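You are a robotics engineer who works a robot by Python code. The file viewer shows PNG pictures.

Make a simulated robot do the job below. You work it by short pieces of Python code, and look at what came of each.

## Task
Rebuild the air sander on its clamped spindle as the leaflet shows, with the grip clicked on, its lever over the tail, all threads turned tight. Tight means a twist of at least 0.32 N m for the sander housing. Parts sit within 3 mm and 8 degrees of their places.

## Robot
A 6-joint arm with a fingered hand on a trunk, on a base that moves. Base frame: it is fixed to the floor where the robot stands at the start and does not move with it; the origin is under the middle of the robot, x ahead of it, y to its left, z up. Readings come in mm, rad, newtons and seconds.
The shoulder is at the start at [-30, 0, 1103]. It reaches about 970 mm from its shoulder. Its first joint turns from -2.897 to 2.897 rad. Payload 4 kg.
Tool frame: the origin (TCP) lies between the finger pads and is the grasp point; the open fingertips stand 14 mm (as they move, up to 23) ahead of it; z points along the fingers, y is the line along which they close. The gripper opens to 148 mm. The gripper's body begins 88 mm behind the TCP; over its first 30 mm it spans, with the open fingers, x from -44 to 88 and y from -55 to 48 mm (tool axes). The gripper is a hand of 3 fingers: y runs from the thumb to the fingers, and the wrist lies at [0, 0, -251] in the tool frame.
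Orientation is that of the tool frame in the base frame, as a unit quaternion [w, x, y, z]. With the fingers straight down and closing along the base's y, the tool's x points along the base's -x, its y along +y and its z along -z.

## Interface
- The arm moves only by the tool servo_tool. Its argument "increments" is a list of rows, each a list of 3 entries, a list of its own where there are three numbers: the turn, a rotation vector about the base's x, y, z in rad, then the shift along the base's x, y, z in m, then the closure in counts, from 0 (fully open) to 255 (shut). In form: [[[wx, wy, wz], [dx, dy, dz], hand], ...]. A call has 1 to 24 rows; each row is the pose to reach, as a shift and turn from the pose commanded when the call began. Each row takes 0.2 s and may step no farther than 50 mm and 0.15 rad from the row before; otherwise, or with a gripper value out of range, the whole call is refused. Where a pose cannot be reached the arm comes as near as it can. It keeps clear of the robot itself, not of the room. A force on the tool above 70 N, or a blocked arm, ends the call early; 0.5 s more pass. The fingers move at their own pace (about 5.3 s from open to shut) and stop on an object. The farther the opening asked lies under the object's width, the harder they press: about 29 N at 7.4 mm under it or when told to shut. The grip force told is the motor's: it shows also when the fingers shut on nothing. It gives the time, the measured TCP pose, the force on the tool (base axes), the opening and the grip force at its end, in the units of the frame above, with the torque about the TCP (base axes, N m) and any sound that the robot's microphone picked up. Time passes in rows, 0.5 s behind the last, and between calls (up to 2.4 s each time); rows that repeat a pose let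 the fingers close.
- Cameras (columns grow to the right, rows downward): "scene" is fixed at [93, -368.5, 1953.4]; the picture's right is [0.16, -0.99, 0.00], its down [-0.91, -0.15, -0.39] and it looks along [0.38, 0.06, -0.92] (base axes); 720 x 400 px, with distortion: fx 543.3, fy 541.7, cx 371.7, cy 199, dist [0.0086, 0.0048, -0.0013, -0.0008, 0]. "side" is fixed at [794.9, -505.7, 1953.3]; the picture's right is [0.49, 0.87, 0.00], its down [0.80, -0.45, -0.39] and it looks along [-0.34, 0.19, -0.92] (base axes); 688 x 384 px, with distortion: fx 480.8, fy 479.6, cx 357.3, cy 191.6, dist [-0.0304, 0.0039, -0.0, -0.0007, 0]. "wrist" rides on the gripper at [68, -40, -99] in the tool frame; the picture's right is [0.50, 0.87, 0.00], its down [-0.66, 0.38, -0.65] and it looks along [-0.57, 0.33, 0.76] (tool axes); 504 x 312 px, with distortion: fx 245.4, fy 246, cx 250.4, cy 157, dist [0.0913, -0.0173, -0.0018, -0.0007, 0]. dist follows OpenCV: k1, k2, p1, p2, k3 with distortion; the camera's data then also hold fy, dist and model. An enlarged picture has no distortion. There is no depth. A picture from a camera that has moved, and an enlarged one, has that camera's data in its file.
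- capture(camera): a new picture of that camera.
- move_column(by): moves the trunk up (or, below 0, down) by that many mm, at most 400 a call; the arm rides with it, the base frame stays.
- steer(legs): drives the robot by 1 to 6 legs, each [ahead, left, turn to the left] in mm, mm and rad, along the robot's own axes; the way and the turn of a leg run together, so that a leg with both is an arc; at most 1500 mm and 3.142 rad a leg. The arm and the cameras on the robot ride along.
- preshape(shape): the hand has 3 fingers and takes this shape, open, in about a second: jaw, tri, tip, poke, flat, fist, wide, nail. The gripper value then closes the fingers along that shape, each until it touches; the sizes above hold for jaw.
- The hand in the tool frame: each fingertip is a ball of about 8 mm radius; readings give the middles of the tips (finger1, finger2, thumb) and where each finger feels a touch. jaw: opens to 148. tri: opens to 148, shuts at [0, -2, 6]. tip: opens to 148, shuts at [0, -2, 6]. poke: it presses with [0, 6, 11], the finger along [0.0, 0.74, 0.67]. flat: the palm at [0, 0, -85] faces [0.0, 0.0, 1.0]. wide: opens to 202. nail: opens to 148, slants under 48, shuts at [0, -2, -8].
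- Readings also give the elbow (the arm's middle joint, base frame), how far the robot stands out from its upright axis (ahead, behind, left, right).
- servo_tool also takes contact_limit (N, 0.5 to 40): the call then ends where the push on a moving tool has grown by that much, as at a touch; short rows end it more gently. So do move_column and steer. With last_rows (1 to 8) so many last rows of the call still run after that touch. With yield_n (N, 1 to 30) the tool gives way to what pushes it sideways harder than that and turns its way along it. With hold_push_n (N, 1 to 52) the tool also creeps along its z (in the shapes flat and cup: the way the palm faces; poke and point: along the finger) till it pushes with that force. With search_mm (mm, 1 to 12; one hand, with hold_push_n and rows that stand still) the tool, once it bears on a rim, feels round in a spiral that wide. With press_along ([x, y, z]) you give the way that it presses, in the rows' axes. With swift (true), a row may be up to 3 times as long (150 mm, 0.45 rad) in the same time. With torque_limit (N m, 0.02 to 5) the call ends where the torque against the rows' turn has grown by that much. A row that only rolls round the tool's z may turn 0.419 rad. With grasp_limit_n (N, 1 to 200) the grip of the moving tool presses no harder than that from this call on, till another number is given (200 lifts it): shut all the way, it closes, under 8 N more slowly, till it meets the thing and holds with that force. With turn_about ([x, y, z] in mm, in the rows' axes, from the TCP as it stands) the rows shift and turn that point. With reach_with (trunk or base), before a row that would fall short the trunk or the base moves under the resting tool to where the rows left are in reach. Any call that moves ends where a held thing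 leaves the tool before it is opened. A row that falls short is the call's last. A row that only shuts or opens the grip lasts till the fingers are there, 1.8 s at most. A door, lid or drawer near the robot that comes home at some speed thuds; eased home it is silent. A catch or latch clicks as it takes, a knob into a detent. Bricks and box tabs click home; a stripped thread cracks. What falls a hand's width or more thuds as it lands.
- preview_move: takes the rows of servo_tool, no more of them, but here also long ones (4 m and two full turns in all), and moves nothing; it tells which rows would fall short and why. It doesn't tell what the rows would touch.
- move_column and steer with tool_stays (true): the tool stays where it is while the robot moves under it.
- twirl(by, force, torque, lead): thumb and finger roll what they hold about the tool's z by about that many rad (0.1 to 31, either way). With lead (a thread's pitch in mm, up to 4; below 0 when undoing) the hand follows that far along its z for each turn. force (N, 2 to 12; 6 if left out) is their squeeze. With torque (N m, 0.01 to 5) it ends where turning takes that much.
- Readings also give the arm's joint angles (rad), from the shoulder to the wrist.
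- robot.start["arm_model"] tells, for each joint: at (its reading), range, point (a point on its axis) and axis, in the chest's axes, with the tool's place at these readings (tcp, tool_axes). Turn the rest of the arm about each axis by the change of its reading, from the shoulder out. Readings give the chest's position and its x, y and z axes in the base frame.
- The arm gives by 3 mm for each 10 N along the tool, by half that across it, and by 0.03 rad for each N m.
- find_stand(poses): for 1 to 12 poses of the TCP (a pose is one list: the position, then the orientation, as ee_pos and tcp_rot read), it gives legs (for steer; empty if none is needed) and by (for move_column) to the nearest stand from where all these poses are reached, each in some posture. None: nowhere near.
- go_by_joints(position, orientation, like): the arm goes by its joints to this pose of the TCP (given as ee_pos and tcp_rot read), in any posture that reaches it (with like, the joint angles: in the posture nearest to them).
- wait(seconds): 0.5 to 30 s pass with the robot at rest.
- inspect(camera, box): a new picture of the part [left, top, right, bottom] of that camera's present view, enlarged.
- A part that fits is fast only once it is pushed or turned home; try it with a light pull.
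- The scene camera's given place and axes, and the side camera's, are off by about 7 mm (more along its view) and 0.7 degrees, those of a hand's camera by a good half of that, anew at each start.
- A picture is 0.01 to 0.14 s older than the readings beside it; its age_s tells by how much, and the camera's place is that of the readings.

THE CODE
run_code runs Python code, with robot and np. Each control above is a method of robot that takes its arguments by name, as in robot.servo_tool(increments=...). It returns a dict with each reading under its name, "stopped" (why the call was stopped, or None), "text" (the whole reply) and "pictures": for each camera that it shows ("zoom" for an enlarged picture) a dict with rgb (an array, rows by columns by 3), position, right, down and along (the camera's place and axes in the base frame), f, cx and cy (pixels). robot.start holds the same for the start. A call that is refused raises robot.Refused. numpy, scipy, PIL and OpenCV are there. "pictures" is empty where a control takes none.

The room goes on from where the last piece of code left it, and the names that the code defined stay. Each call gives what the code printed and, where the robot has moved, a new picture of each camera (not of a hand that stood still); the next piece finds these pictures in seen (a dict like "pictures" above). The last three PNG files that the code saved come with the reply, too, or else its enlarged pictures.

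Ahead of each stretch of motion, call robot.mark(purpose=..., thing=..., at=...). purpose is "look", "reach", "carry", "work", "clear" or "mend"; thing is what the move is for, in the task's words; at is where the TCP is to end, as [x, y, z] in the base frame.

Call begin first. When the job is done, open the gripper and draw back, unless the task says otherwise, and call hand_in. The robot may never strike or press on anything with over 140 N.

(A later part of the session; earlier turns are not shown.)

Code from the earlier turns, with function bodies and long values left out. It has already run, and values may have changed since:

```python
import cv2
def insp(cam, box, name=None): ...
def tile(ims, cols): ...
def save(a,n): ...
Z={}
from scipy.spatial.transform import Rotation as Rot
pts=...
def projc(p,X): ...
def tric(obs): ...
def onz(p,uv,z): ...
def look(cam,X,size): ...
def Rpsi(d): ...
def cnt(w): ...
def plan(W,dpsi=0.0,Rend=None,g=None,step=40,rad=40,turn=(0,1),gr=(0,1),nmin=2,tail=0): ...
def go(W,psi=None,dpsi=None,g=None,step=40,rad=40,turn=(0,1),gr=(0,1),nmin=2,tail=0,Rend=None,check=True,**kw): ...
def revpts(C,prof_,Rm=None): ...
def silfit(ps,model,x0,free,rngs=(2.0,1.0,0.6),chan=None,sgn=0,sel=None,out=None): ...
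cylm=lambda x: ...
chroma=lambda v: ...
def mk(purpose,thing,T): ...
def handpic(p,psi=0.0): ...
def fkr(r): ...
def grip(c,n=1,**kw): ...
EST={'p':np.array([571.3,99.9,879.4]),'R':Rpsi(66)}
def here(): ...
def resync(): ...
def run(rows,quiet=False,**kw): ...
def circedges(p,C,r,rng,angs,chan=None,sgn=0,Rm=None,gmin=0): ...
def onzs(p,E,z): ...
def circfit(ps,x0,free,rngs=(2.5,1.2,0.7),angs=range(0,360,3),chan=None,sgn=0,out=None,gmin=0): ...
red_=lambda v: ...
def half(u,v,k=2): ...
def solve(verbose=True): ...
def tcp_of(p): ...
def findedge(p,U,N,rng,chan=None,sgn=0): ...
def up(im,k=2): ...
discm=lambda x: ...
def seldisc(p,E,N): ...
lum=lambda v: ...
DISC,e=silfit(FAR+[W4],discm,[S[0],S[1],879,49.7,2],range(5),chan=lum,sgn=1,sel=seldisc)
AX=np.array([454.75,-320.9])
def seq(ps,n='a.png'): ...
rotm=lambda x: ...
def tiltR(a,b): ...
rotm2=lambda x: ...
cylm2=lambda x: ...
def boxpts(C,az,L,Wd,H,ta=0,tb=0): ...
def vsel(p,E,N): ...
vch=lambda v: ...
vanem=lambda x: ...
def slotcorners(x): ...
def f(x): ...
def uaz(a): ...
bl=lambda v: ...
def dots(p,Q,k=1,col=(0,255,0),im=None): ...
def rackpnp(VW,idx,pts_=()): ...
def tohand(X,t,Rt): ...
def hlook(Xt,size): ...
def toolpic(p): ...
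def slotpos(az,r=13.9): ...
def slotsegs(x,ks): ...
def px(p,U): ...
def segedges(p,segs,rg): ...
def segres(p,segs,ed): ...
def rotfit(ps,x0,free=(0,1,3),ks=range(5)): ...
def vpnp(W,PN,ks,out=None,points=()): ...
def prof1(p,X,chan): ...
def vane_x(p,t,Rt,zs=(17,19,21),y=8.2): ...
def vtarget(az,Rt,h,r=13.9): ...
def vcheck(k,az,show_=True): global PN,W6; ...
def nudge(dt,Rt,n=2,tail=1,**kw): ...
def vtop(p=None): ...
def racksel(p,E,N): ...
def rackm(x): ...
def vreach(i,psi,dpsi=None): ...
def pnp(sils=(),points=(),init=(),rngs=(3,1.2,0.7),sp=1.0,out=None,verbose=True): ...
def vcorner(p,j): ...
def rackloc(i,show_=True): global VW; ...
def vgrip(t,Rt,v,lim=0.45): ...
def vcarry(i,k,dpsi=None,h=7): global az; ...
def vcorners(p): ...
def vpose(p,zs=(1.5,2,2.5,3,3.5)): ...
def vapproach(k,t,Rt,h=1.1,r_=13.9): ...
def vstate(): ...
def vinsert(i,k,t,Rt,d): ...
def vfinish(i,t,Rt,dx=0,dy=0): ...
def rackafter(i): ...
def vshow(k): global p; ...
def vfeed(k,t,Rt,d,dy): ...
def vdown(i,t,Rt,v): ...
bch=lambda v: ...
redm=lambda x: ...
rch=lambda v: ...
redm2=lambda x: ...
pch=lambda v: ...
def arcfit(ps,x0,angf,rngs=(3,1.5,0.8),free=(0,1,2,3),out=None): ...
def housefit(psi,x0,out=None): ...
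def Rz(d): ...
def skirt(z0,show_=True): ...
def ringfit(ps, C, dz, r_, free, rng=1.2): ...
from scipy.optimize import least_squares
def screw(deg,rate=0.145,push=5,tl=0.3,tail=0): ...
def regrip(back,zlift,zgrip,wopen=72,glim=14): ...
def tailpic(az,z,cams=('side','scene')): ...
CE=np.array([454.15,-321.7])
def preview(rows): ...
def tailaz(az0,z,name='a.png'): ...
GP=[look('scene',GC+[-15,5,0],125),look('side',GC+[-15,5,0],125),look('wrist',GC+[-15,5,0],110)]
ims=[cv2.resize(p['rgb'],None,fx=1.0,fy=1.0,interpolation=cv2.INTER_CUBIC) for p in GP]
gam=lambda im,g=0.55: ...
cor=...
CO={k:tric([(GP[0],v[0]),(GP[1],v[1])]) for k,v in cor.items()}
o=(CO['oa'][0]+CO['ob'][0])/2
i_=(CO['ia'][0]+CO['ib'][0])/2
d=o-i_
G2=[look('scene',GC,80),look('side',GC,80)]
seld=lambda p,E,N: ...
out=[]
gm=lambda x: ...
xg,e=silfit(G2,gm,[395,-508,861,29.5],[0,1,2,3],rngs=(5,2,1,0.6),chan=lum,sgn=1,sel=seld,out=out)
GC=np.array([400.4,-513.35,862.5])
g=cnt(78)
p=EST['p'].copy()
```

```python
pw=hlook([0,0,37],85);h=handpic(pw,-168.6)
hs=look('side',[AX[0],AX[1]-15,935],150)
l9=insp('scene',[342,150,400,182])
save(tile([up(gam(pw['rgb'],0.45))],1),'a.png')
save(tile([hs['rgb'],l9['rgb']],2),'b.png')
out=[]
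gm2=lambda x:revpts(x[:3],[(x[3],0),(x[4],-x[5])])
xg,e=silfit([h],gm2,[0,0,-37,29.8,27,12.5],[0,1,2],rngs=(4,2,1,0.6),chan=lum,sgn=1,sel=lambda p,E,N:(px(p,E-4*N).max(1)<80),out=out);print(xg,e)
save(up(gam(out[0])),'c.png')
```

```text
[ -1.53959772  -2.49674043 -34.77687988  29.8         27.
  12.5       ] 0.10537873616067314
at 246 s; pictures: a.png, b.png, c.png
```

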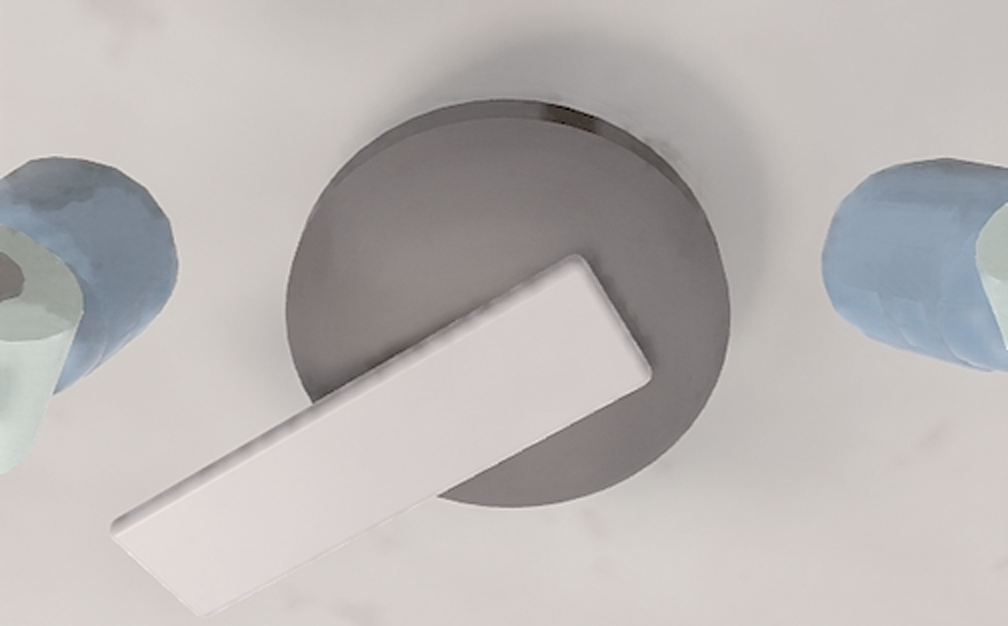

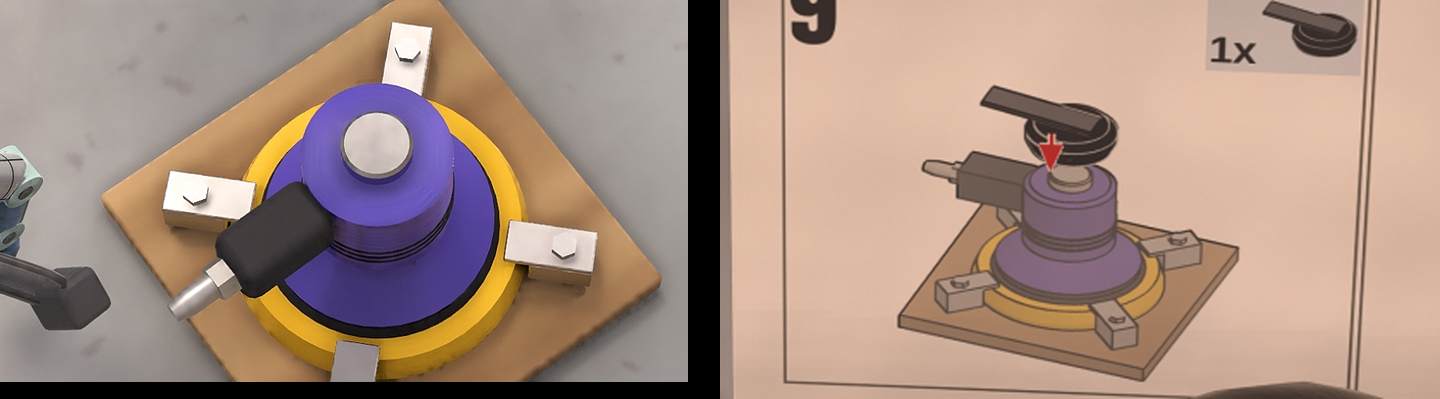

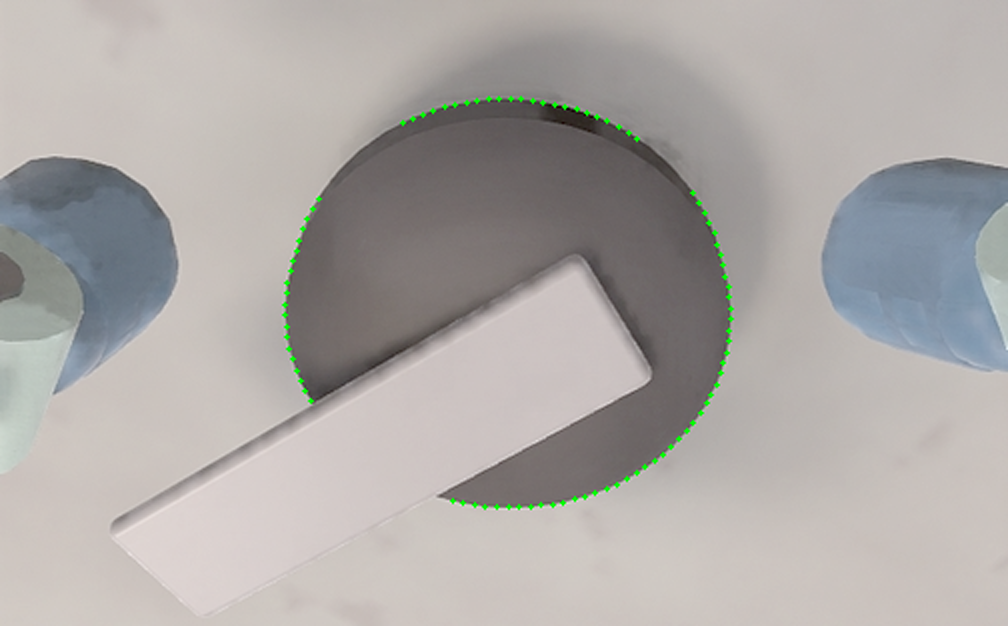

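```python
a0=210-168.6
rimpts=np.array([(287,300),(300,240),(340,184),(400,142),(450,124),(505,118),(560,124),(620,146),(670,183),(715,245),(730,315),(715,390),(670,452),(600,495),(520,508),(450,499),(300,377)])/2
for rr in (29.5,30,30.5):
    s=least_squares(lambda y:np.linalg.norm(onzs(h,rimpts,y[2])[:,:2]-y[:2],axis=1)-rr,[0,0,-35]);print(rr,s.x.round(2),np.abs(s.fun).max().round(2))
    for zb in (-48,-49,-50): print('   bottom r',zb,np.linalg.norm(onzs(h,np.array([(402,124),(450,105),(505,99),(570,107),(637,140)])/2,zb)[:,:2]-s.x[:2],axis=1).round(1))
# lever in hand frame
for k,uv,z in [('oa',(108,530),-18),('ob',(203,618),-18),('ia',(580,254),-25.7),('ib',(654,378),-25.7)]: print(k,onz(h,np.array(uv)/2,z).round(1))
# housing top from side camera
hs=look('side',[AX[0],AX[1],955],80)
out=[]
for r0,z0 in [(13.5,966),(30,955)]:
    print(circfit([hs],[AX[0],AX[1],z0,r0],[2,3],out=out,angs=range(0,360,4) if r0<20 else range(70,235,3)))
save(tile(out,2),'a.png')
tailaz(278.7,942.3,'b.png')
```

```text
29.5 [ -1.52  -2.61 -33.89] 0.5
   bottom r -48 [27.2 26.9 26.7 26.8 27.1]
   bottom r -49 [26.9 26.6 26.3 26.5 26.9]
   bottom r -50 [26.6 26.3 25.9 26.1 26.6]
30 [ -2.54  -3.48 -36.11] 0.5
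   bottom r -48 [28.3 28.2 28.  28.1 28.2]
   bottom r -49 [28.  27.9 27.6 27.8 27.9]
   bottom r -50 [27.8 27.6 27.3 27.4 27.7]
30.5 [ -3.57  -4.36 -38.32] 0.51
   bottom r -48 [29.5 29.5 29.3 29.4 29.3]
   bottom r -49 [29.2 29.2 29.  29.1 29.1]
   bottom r -50 [28.9 28.8 28.6 28.7 28.8]
oa [-52.2  24.3 -18. ]
ob [-58.3   5.9 -18. ]
ia [ 16.5   2.  -25.7]
ib [ 10.3 -17.1 -25.7]
(array([ 454.75      , -320.9       ,  967.92763738,   12.57607659]), 0.023399134111606656, 90)
(array([ 454.75      , -320.9       ,  956.45061331,   29.7433969 ]), 0.030454441381486674, 54)
at 246 s; pictures: a.png, b.png
```

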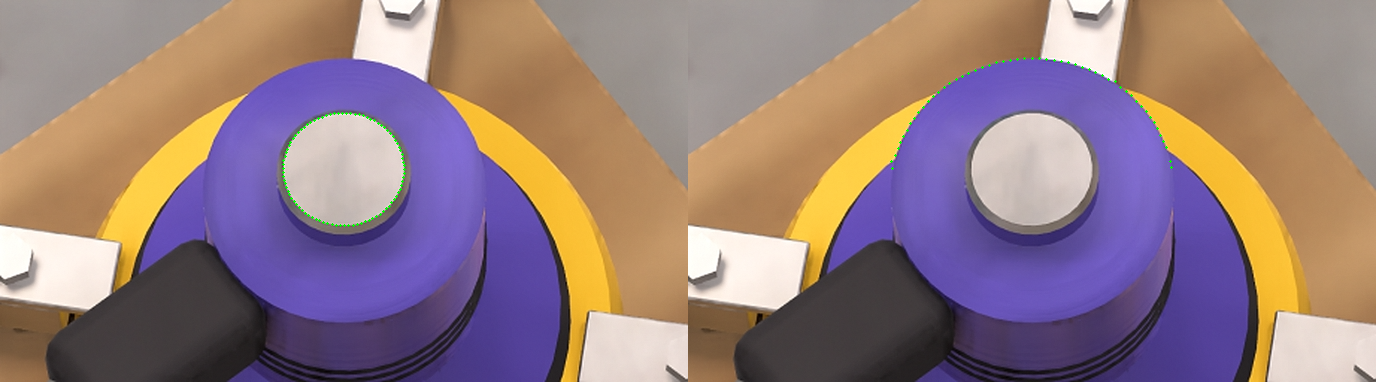

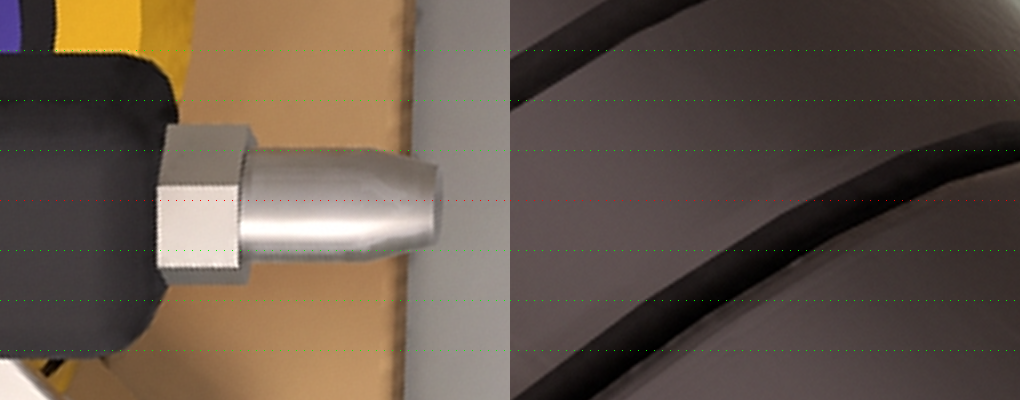

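```python
gm3=lambda x:revpts(x[:3],[(x[3],0),(x[4],849.9-x[2])])
for zz in (862,865):
    xg,e=silfit(G2,gm3,[400.4,-513.35,zz,29.8,27.3],[0,1,2,3,4],rngs=(2,1,0.6),chan=lum,sgn=1,sel=seld);print(xg.round(2),e)
print(onzs(G2[1],np.array([(1040-720,360),(1090-720,356),(1140-720,334),(1170-720,301),(1188-720,266)]),864.5)[:,:2]-xg[:2], np.linalg.norm(onzs(G2[1],np.array([(1040-720,360),(1090-720,356),(1140-720,334),(1170-720,301),(1188-720,266)]),864.5)[:,:2]-xg[:2],axis=1))
```

```text
[ 400.24 -513.37  863.89   29.64   27.22] 0.09681131233775304
[ 400.25 -513.37  863.9    29.64   27.27] 0.09415789718295477
[[ 25.42709964 -14.64092658]
 [ 29.7225376   -5.18854409]
 [ 30.51719367   5.94182313]
 [ 27.12810918  14.49435542]
 [ 22.1036502   21.08331198]] [29.34099738 30.17201072 31.09026169 30.75744864 30.5463156 ]
at 246 s; pictures: none, as the robot has not moved
```

```python
T=EST['p']+np.array([-1.0,-1.8,-29.8])
mk('reach','grip',[400.2,-513.4,869])
r=go(T,g=cnt(72),step=12,gr=(0.3,1))
r=grip(255,1,grasp_limit_n=200)
```

```text
4 rows to [ 399.4  -515.95  870.2 ]
t 247.5 pos [398.8, -515.4, 869.7] psi -168.98 tilt [-0.25  0.21] F [0.9, 1.0, -0.2] T [0.02, 0.02, 0.0] w 72.0 ff 0.1 stop None
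    {'fingertips': [[37.7, 22.5, 6.3], [-36.7, 20.5, 5.7], [0.1, -44.7, 6.4]], 'joint angles': [0.709, 0.38, 0.0, 2.19, 0.218, 0.469, 0.471], "joints allow a turn about the tool's z of": [2.443, -3.491]}
    est [ 399.4  -515.95  870.2 ] psi -168.20 fk [ 398.9 -516.   870.3]
t 249.0 pos [398.9, -515.6, 869.6] psi -168.98 tilt [-0.25  0.21] F [-0.6, -0.3, 0.5] T [-0.02, 0.0, -0.02] w 53.8 ff 29.1 stop None
    {'mean force': [-0.23, 0.06, 0.29], 'fingertips': [[30.1, 18.0, 5.1], [-28.3, 15.6, 5.5], [-0.8, -33.5, 5.1]], 'touch': [[26.0, 15.2, 4.9], [-23.4, 14.4, 4.8], [-0.4, -29.2, 4.9]], 'joint angles': [0.709, 0.38, 0.0, 2.19, 0.218, 0.469, 0.471], "joints allow a turn about the tool's z of": [2.443, -3.491]}
at 249 s; pictures: scene, wrist, side
```

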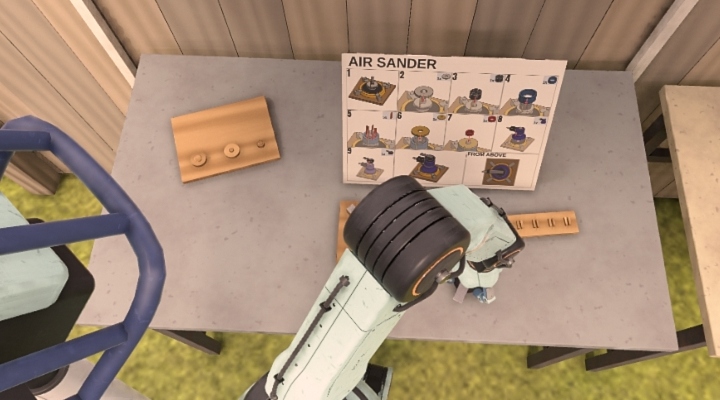

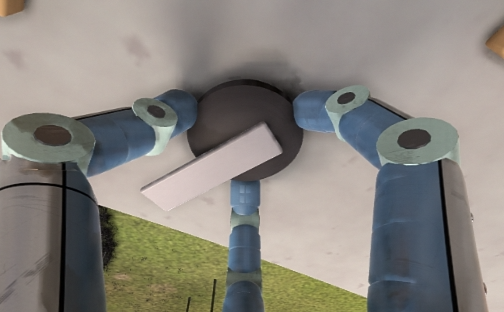

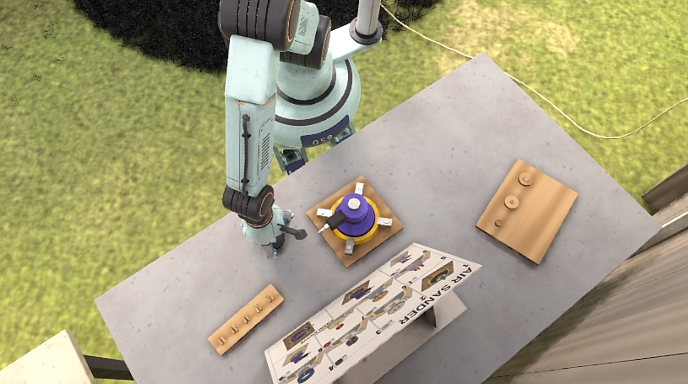

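```python
GH0=hlook([-8,-4,0],85)
mk('carry','grip',[AX[0],AX[1],980])
p=EST['p'].copy()
r=go([[p[0],p[1],905],[p[0]+8,p[1]+28,1022],[CE[0],CE[1],1025],[CE[0],CE[1],998]],psi=-51.4,rad=45,step=32,turn=(0.08,0.95))
GH1=hlook([-8,-4,0],85)
save(tile([up(gam(GH0['rgb'])),up(gam(GH1['rgb']))],2),'a.png')
S1=look('side',[AX[0],AX[1]-25,975],130);S2=look('scene',[AX[0],AX[1]-25,975],130)
save(tile([gam(S1['rgb'],0.7),gam(S2['rgb'],0.7)],2),'b.png')
```

```text
21 rows to [ 454.15 -321.7   998.  ]
t 253.6 pos [453.2, -321.9, 997.7] psi -52.57 tilt [-0.1  -0.21] F [0.2, 0.8, -0.7] T [-0.03, -0.03, 0.0] w 53.8 ff 29.3 stop None
    {'fingertips': [[30.1, 18.0, 5.1], [-28.3, 16.6, 5.6], [-0.8, -33.5, 5.1]], 'touch': [[27.0, 14.5, 5.2], [-24.3, 15.3, 5.2], [-0.2, -29.5, 5.1]], 'joint angles': [0.18, -0.002, 0.0, 2.217, 0.035, 0.78, -0.866], "joints allow a turn about the tool's z of": [3.84, -2.094]}
    est [ 454.15 -321.7   998.  ] psi -51.40 fk [ 452.8 -321.5  997.7]
at 254 s; pictures: scene, wrist, side, b.png
```

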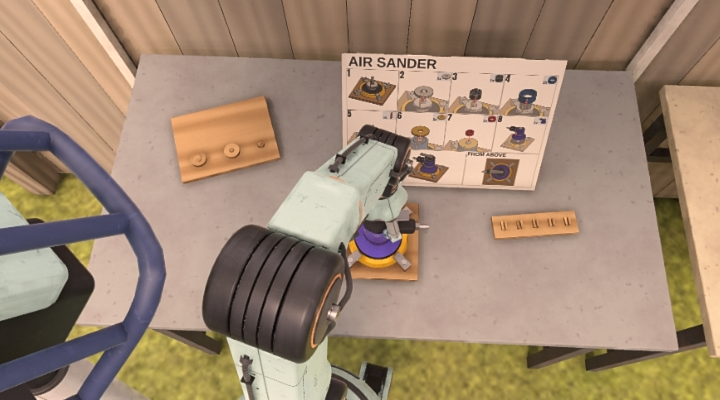

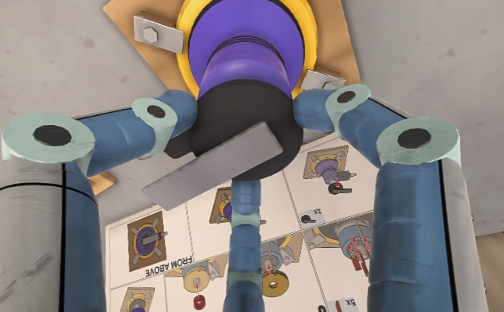

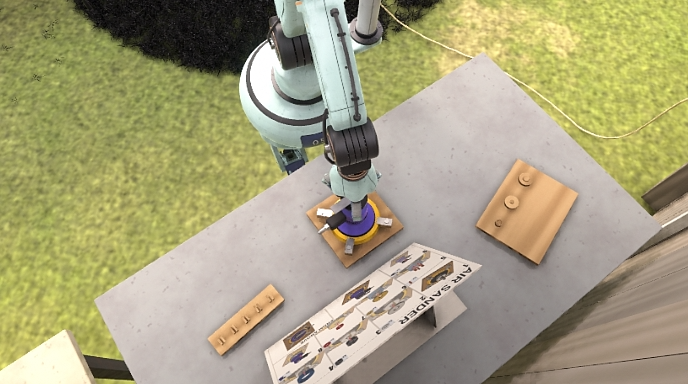

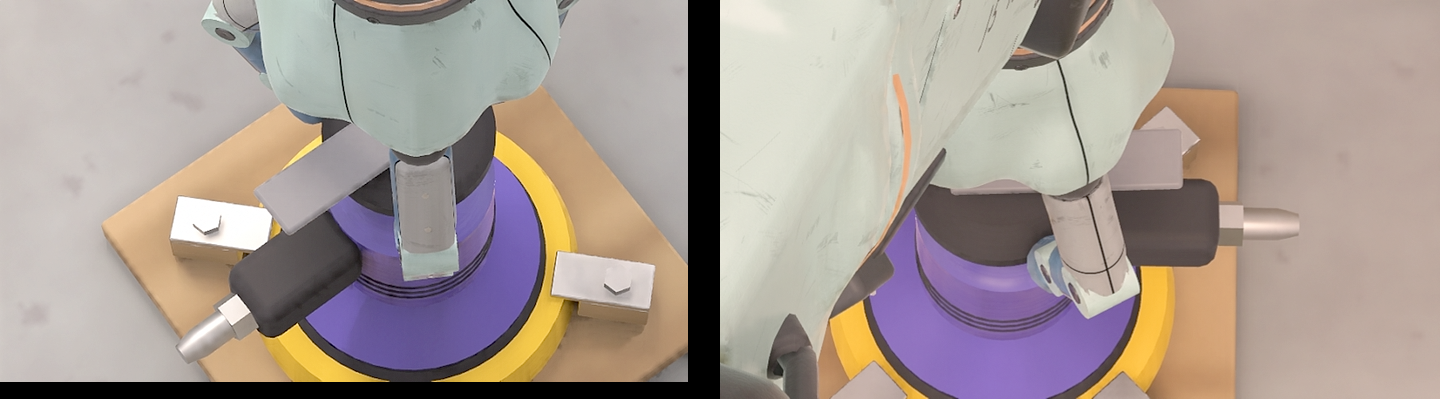

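```python
save(tile([gam(GH0['rgb']),gam(GH1['rgb'])],2),'a.png')
S=[look('side',[AX[0],AX[1]-15,995],75),look('scene',[AX[0],AX[1]-15,995],75)]
def selg(p,E,N):
    b=px(p,E-4*N);a=px(p,E+4*N)
    return (b.max(1)<70)&(b[:,2]<b[:,0]+6)&((a[:,2]>1.5*a[:,1])|(a[:,0]>1.4*a[:,2]))&(a.max(1)>45)
mx=lambda im:im.astype(np.float32).max(-1)
out=[]
gm4=lambda x:revpts(x[:3],[(29.65,0),(27.25,-14)])
xg,e=silfit(S,gm4,[AX[0]-1,AX[1],992.3],[0,1,2],rngs=(3,1.5,0.7),chan=mx,sgn=1,sel=selg,out=out);print(xg.round(2),e)
save(tile([gam(o_) for o_ in out],2),'b.png')
ims=[]
for p in S:
    u=np.r_[uaz(278.6)[:2],0];v=np.array([-u[1],u[0],0]);rr=np.arange(0,65,0.1);tt=np.arange(20,-20,-0.1)
    X=np.r_[xg[:2],xg[2]-14+25]+rr[None,:,None]*(u+[0,0,0.104])+tt[:,None,None]*v
    uv=projc(p,X).astype(np.float32);im=cv2.remap(p['rgb'],uv[...,0],uv[...,1],cv2.INTER_CUBIC)
    for k in range(-15,16,5): im[200-k*10,::8]=(0,255,0) if k else (255,0,0)
    ims.append(im)
save(tile(ims,2),'c.png')
```

```text
[ 452.44 -319.07  993.86] 0.18088370521037864
at 254 s; pictures: a.png, b.png, c.png
```

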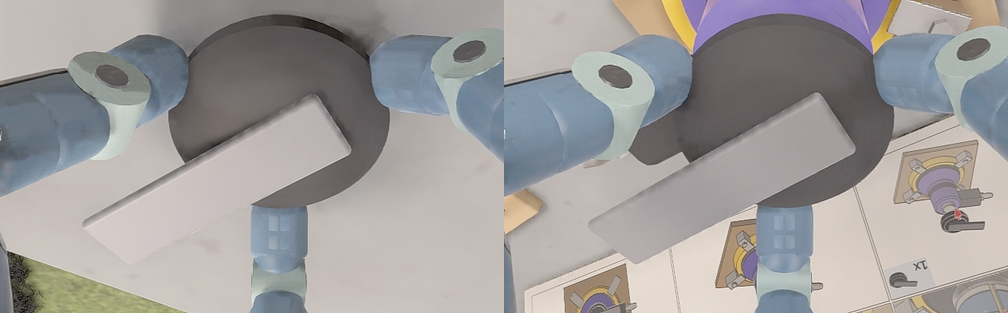

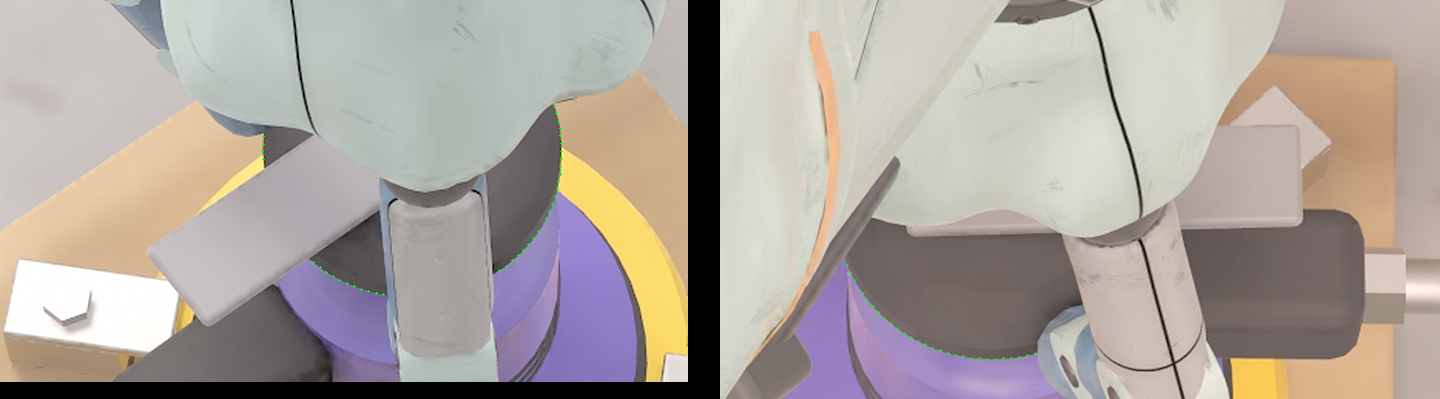

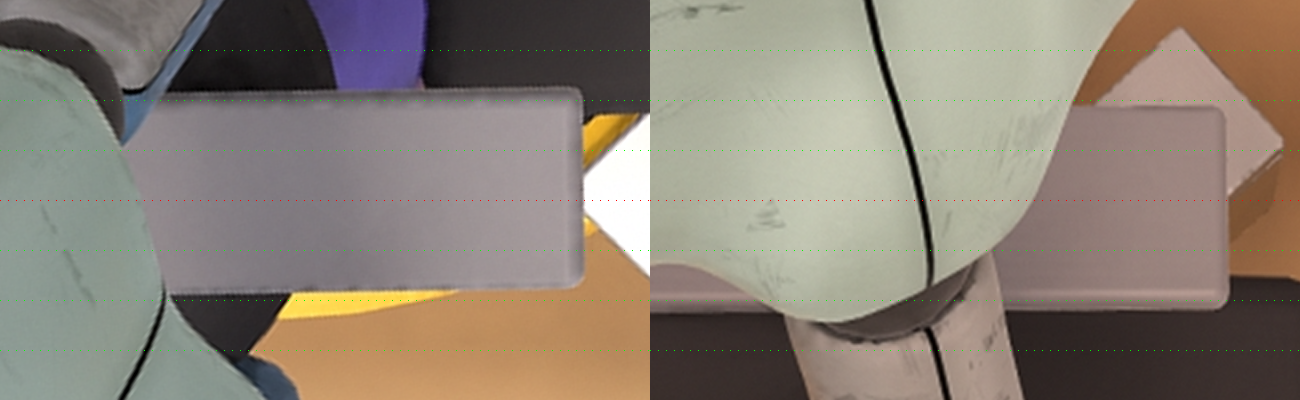

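```python
xg2,e=silfit(S,gm4,[452.5,-319.2,992.0],[0,1],rngs=(1.5,0.7),chan=mx,sgn=1,sel=selg);print(xg2.round(2),e)
W7=look('wrist',[AX[0],AX[1],880],170)
out=[]
t,Rt=pnp([(W7,discm(DISC),lum,1,seldisc)],out=out)
# grip in hand, on the table picture (clean background), then the same in the present picture
h0=handpic(GH0,-52.5);h1=handpic(GH1,-52.5)
s0=lambda p,E,N:(px(p,E-4*N).max(1)<75)&(px(p,E+4*N)[:,2]<px(p,E+4*N)[:,0]+6)&(px(p,E-4*N)[:,2]<px(p,E-4*N)[:,0]+6)
x0,e=silfit([h0],gm4,[0,0,-5.5],[0,1,2],rngs=(3,1.5,0.6),chan=lum,sgn=1,sel=s0,out=out);print('in hand',x0.round(2),e)
s1=lambda p,E,N:(px(p,E-4*N).max(1)<75)&(px(p,E+4*N).max(1)>90)&(px(p,E-4*N)[:,2]<px(p,E-4*N)[:,0]+6)
x1,e=silfit([h1],gm4,x0,[0,1,2],rngs=(1.5,0.6),chan=mx,sgn=1,sel=s1,out=out);print('in hand now',x1.round(2),e)
print('grip centre',t+Rt@Rpsi(-52.5).T@x1)
save(tile([gam(o_) for o_ in out],3),'a.png')
```

```text
[ 453.07 -319.54  992.  ] 0.15200074272071054
pnp tcp [ 453.15 -320.09  998.02] psi -52.54 tilt [-0.17 -0.1 ] nu [ 0.02 -0.01 -0.  ] [-0.28 -1.1  -0.66] res [(36, 0.03)]
in hand [ 1.11  0.11 -5.74] 0.07928968775254627
in hand now [ 0.9   0.27 -5.74] 0.08511809075055957
grip centre [ 454.0298603  -319.82782888  992.28422649]
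at 254 s; pictures: a.png
```

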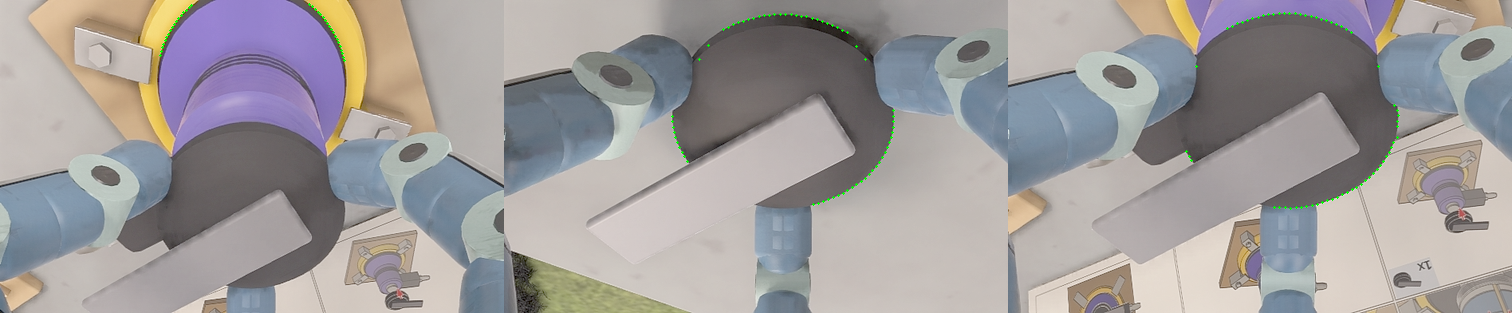

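```python
mk('carry','grip',[AX[0],AX[1],979.5])
Rf=Rot.from_euler('z',-0.6,degrees=True);d=np.array([1.05,-1.05,0])
rows=[(Rot.from_euler('z',-0.3,degrees=True),d*0.5+[0,0,-2.5],255),(Rf,d+[0,0,-5],255),(Rf,d+[0,0,-7.5],255)]
rows+=[(Rf,d+[0,0,-z],255) for z in np.arange(9,22.6,1.5)]
r=run(rows,contact_limit=7)
S=[look('side',[AX[0],AX[1]-15,980],75),look('scene',[AX[0],AX[1]-15,980],75)]
out=[];xg,e=silfit(S,gm4,[AX[0],AX[1],EST['p'][2]-5.7],[0,1],rngs=(3,1.5,0.7),chan=mx,sgn=1,sel=selg,out=out);print(xg.round(2),e)
save(tile([gam(o_) for o_ in out],2),'b.png')
```

```text
t 256.9 pos [454.1, -323.4, 979.3] psi -52.57 tilt [-0.15 -0.05] F [-0.7, 0.1, 1.7] T [0.01, 0.07, -0.01] w 53.9 ff 28.6 stop stopped in row 13: the force on the tool changed by as much as was asked; the commanded pose now lies on the row's line, as far along as the tool got
    {'fingertips': [[30.1, 18.0, 5.1], [-28.3, 16.6, 5.6], [0.1, -32.6, 4.7]], 'touch': [[25.6, 14.4, 5.8], [-24.4, 15.2, 5.1], [-0.5, -29.2, 4.7]], 'joint angles': [0.183, 0.038, 0.0, 2.232, 0.038, 0.726, -0.869], "joints allow a turn about the tool's z of": [3.84, -2.094], 'heard': 'snap', 'stopped in row 13': "the force on the tool changed by as much as was asked; the commanded pose now lies on the row's line, as far along as the tool got"}
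    est [ 454.56 -322.86  979.52] psi -52.57 fk [ 454.3 -323.2  979.2]
[ 455.05 -320.78  973.82] 0.2881572648168767
at 257 s; pictures: scene, wrist, side, b.png
```

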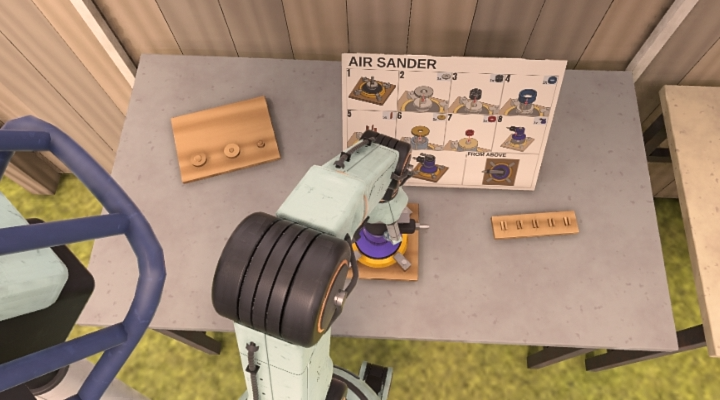

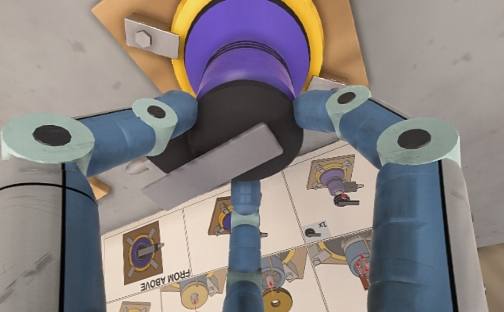

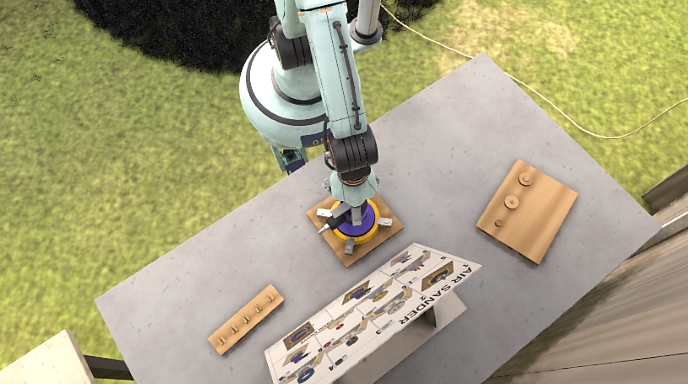

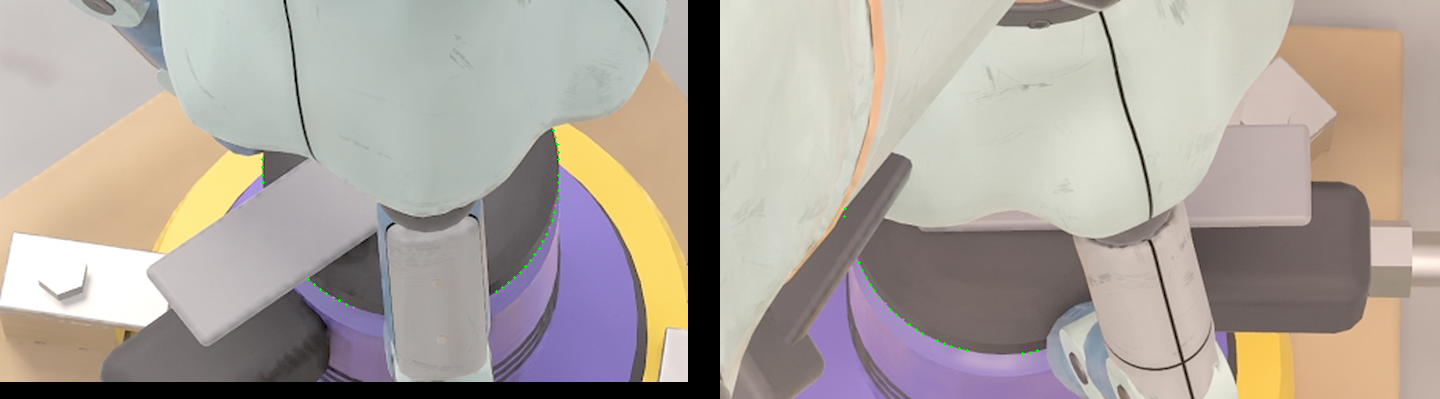

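```python
mk('work','grip',[AX[0],AX[1],980])
I_=Rot.identity()
rows=[(I_,np.array([0,0,z]),255) for z in (1.0,2.0,2.0,2.0)]
r=run(rows)
```

```text
t 257.7 pos [454.1, -323.4, 979.7] psi -52.57 tilt [-0.15 -0.05] F [-0.6, 1.0, -6.0] T [0.02, -0.04, -0.03] w 53.9 ff 28.6 stop None
    {'mean force': [0.04, 0.76, -5.17], 'fingertips': [[30.1, 18.0, 5.1], [-28.3, 16.6, 5.6], [0.1, -32.6, 4.7]], 'touch': [[25.6, 15.1, 4.9], [-24.1, 15.0, 4.2], [0.4, -29.4, 4.8]], 'joint angles': [0.183, 0.037, 0.0, 2.232, 0.038, 0.728, -0.871], "joints allow a turn about the tool's z of": [3.84, -2.094]}
    est [ 454.56 -322.86  981.52] psi -52.57 fk [ 454.1 -323.1  979.5]
at 258 s; pictures: scene, wrist, side
```

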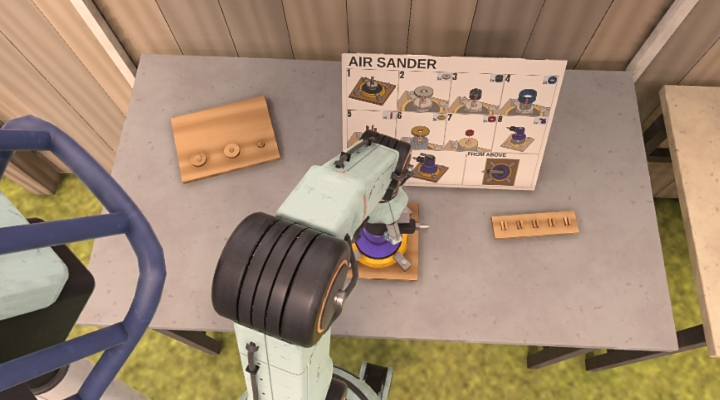

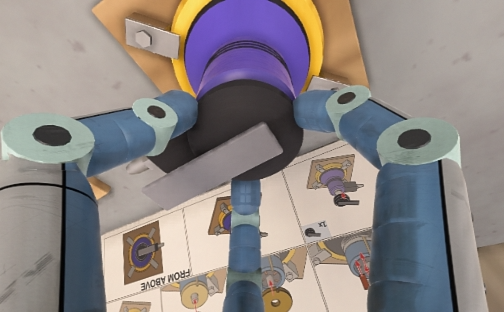

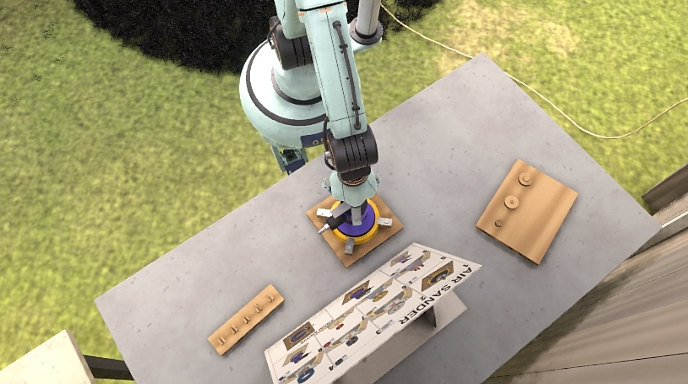

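```python
T=np.array([440,-150,1110.])
p=EST['p'].copy()
W=[[p[0],p[1],1090],T]
print(preview(plan(W,0.0,None,0,40,50)))
mk('clear','grip',T)
r=grip(cnt(82),1)
r=go(W,g=0,rad=50,step=35,gr=(0,0.8))
```

```text
every row is in reach
t 259.3 pos [454.1, -323.4, 979.7] psi -52.46 tilt [-0.31 -0.1 ] F [-0.5, -0.2, 0.1] T [0.01, -0.01, -0.01] w 81.4 ff 0.1 stop None
    {'mean force': [0.03, -0.08, -0.08], 'fingertips': [[42.1, 25.0, 5.6], [-42.0, 25.1, 4.6], [0.0, -49.4, 4.5]], 'joint angles': [0.182, 0.037, 0.0, 2.232, 0.038, 0.726, -0.869], "joints allow a turn about the tool's z of": [3.84, -2.094]}
10 rows to [ 440. -150. 1110.]
t 261.8 pos [440.2, -150.1, 1111.0] psi -52.46 tilt [-0.25 -0.26] F [1.4, 0.5, 0.1] T [-0.02, 0.02, 0.01] w 147.7 ff 0.0 stop None
    {'fingertips': [[71.8, 40.9, 5.5], [-71.2, 41.6, 5.9], [-0.8, -83.6, 5.8]], 'joint angles': [-0.356, -0.159, 0.0, 2.039, -0.061, 1.124, -0.283], "joints allow a turn about the tool's z of": [3.142, -2.618]}
    est [ 440. -150. 1110.] psi -52.57 fk [ 439.  -150.1 1110.6]
at 262 s; pictures: scene, wrist, side
```

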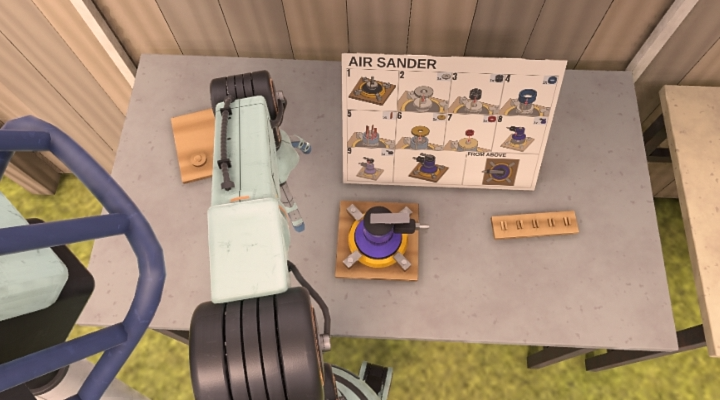

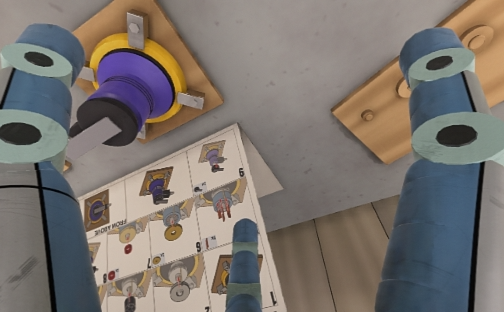

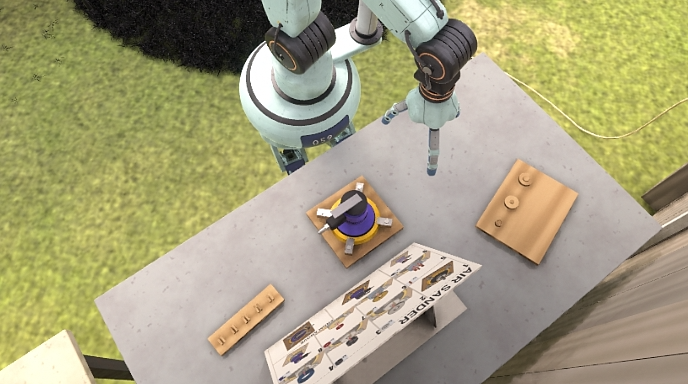

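```python
F=[look('side',[AX[0],AX[1]-20,950],140),look('scene',[AX[0],AX[1]-20,950],140),look('wrist',[AX[0],AX[1],935],200)]
lf=insp('scene',[398,148,458,184])
save(tile([gam(p['rgb'],0.7) for p in F]+[lf['rgb']],2),'a.png')
S=[look('side',[AX[0],AX[1]-15,980],80),look('scene',[AX[0],AX[1]-15,980],80)]
xg,e=silfit(S,gm4,[AX[0],AX[1],973.6],[0,1,2],rngs=(2,1.2,0.7),chan=mx,sgn=1,sel=selg);print('grip',xg.round(2),e)
x=skirt(884)
ims=[]
for p in S:
    u=np.r_[uaz(278.6)[:2],0];v=np.array([-u[1],u[0],0]);rr=np.arange(-25,65,0.13);tt=np.arange(20,-20,-0.1)
    X=np.r_[AX,973.6-14+25]+rr[None,:,None]*(u+[0,0,0.104])+tt[:,None,None]*v
    uv=projc(p,X).astype(np.float32);im=cv2.remap(p['rgb'],uv[...,0],uv[...,1],cv2.INTER_CUBIC)
    for k in range(-15,16,5): im[200-k*10,::8]=(0,255,0) if k else (255,0,0)
    ims.append(im)
save(tile(ims,2),'b.png')
save(tile([robot.start['pictures']['side']['rgb'],seen['side']['rgb'],robot.start['pictures']['scene']['rgb'],insp('scene',[335,50,590,192])['rgb']],2),'c.png')
```

```text
grip [ 454.74 -320.99  974.1 ] 0.1243505365482053
skirt [ 454.69 -320.81  882.85   47.3 ] 0.139 [84, 95]
at 262 s; pictures: a.png, b.png, c.png
```

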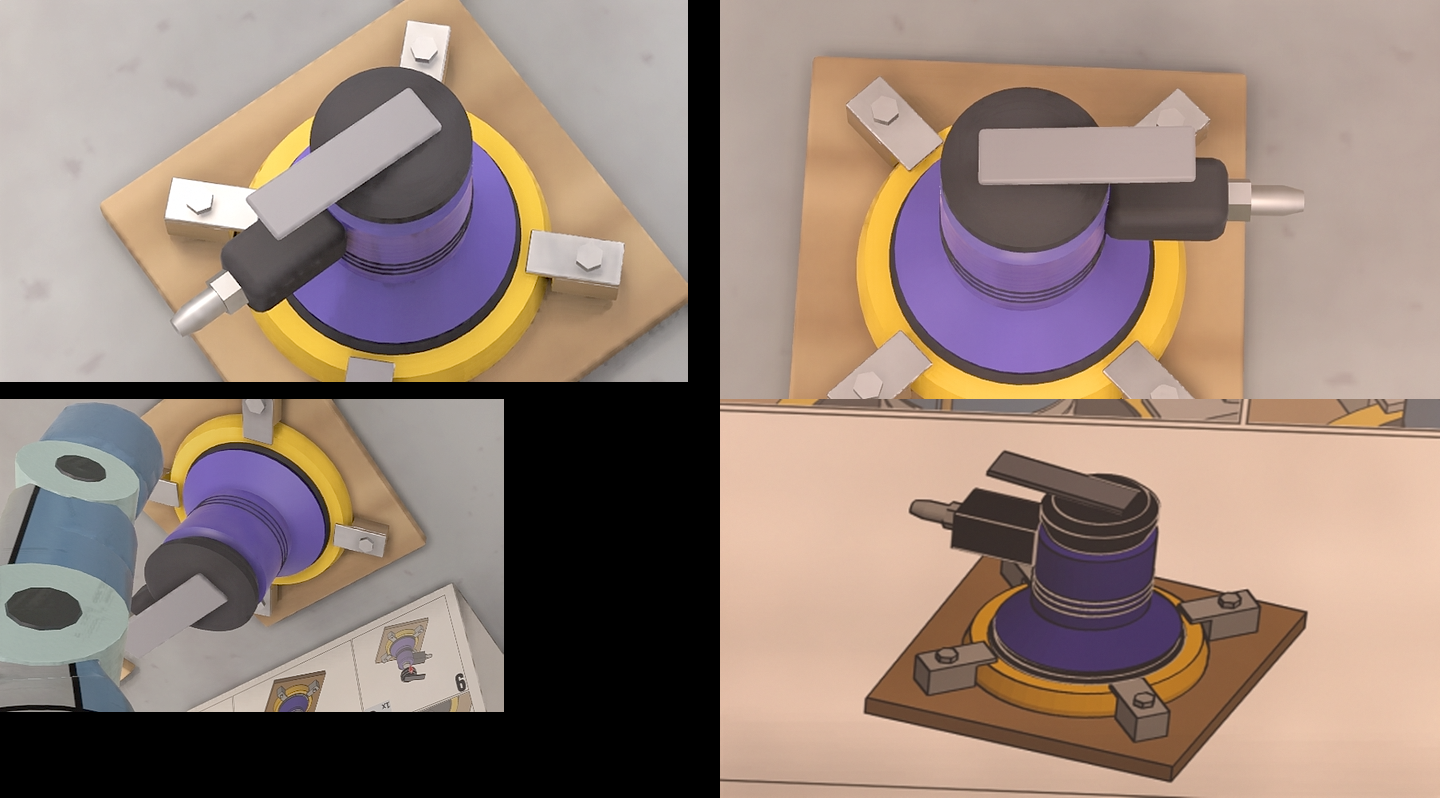

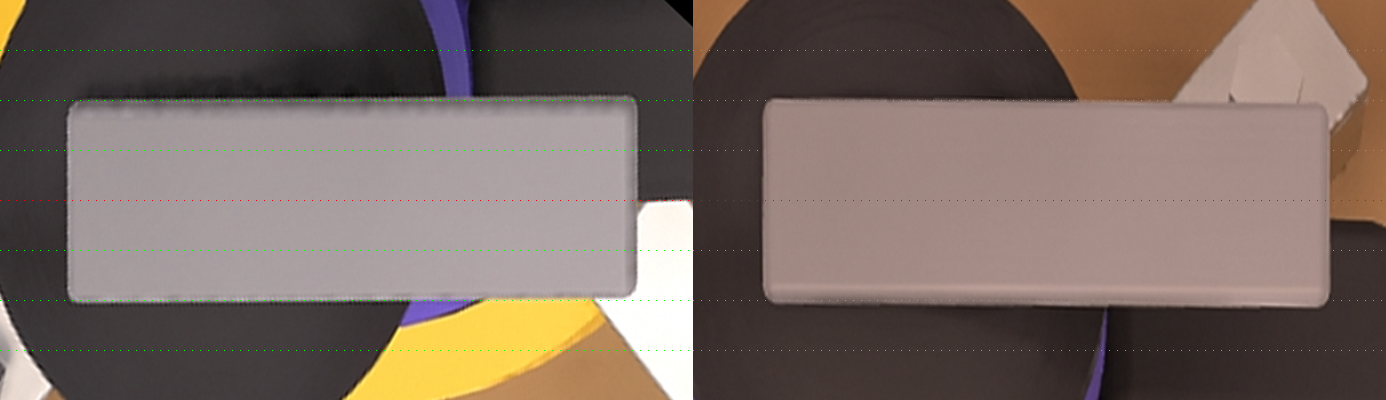

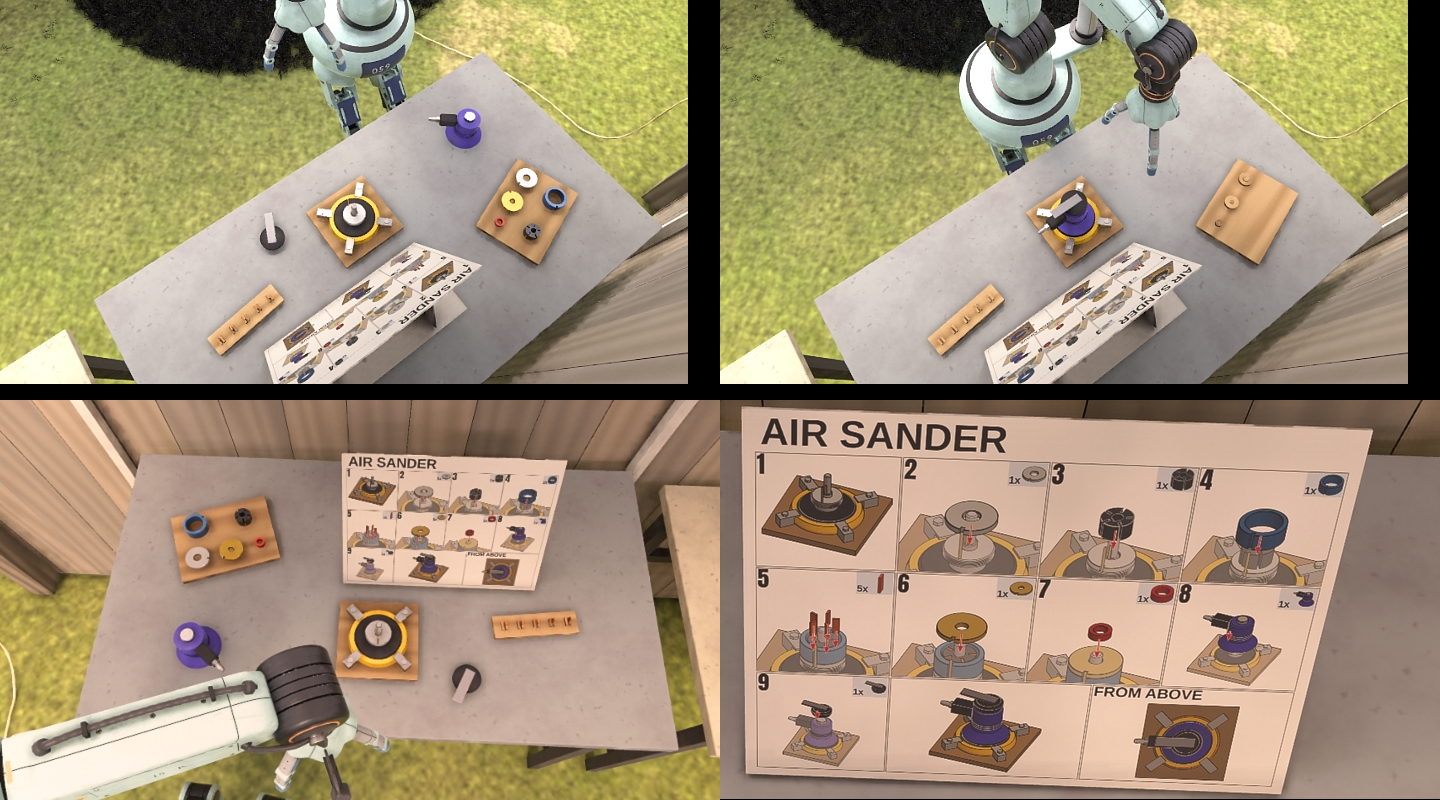

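```python
LW=insp('wrist',[116,162,200,214])
LS=insp('scene',[398,150,458,184])
save(cv2.resize(gam(LW['rgb'],0.75)[::-1,::-1],None,fx=3,fy=3,interpolation=cv2.INTER_CUBIC),'a.png')
save(cv2.resize(gam(LS['rgb'],0.75),None,fx=2.2,fy=2.2,interpolation=cv2.INTER_CUBIC),'b.png')
RW=look('wrist',[AX[0]-10,AX[1]+10,895],130)
save(cv2.resize(gam(RW['rgb'],0.5),None,fx=3,fy=3,interpolation=cv2.INTER_CUBIC),'c.png')
```

```text
at 262 s; pictures: a.png, b.png, c.png
```

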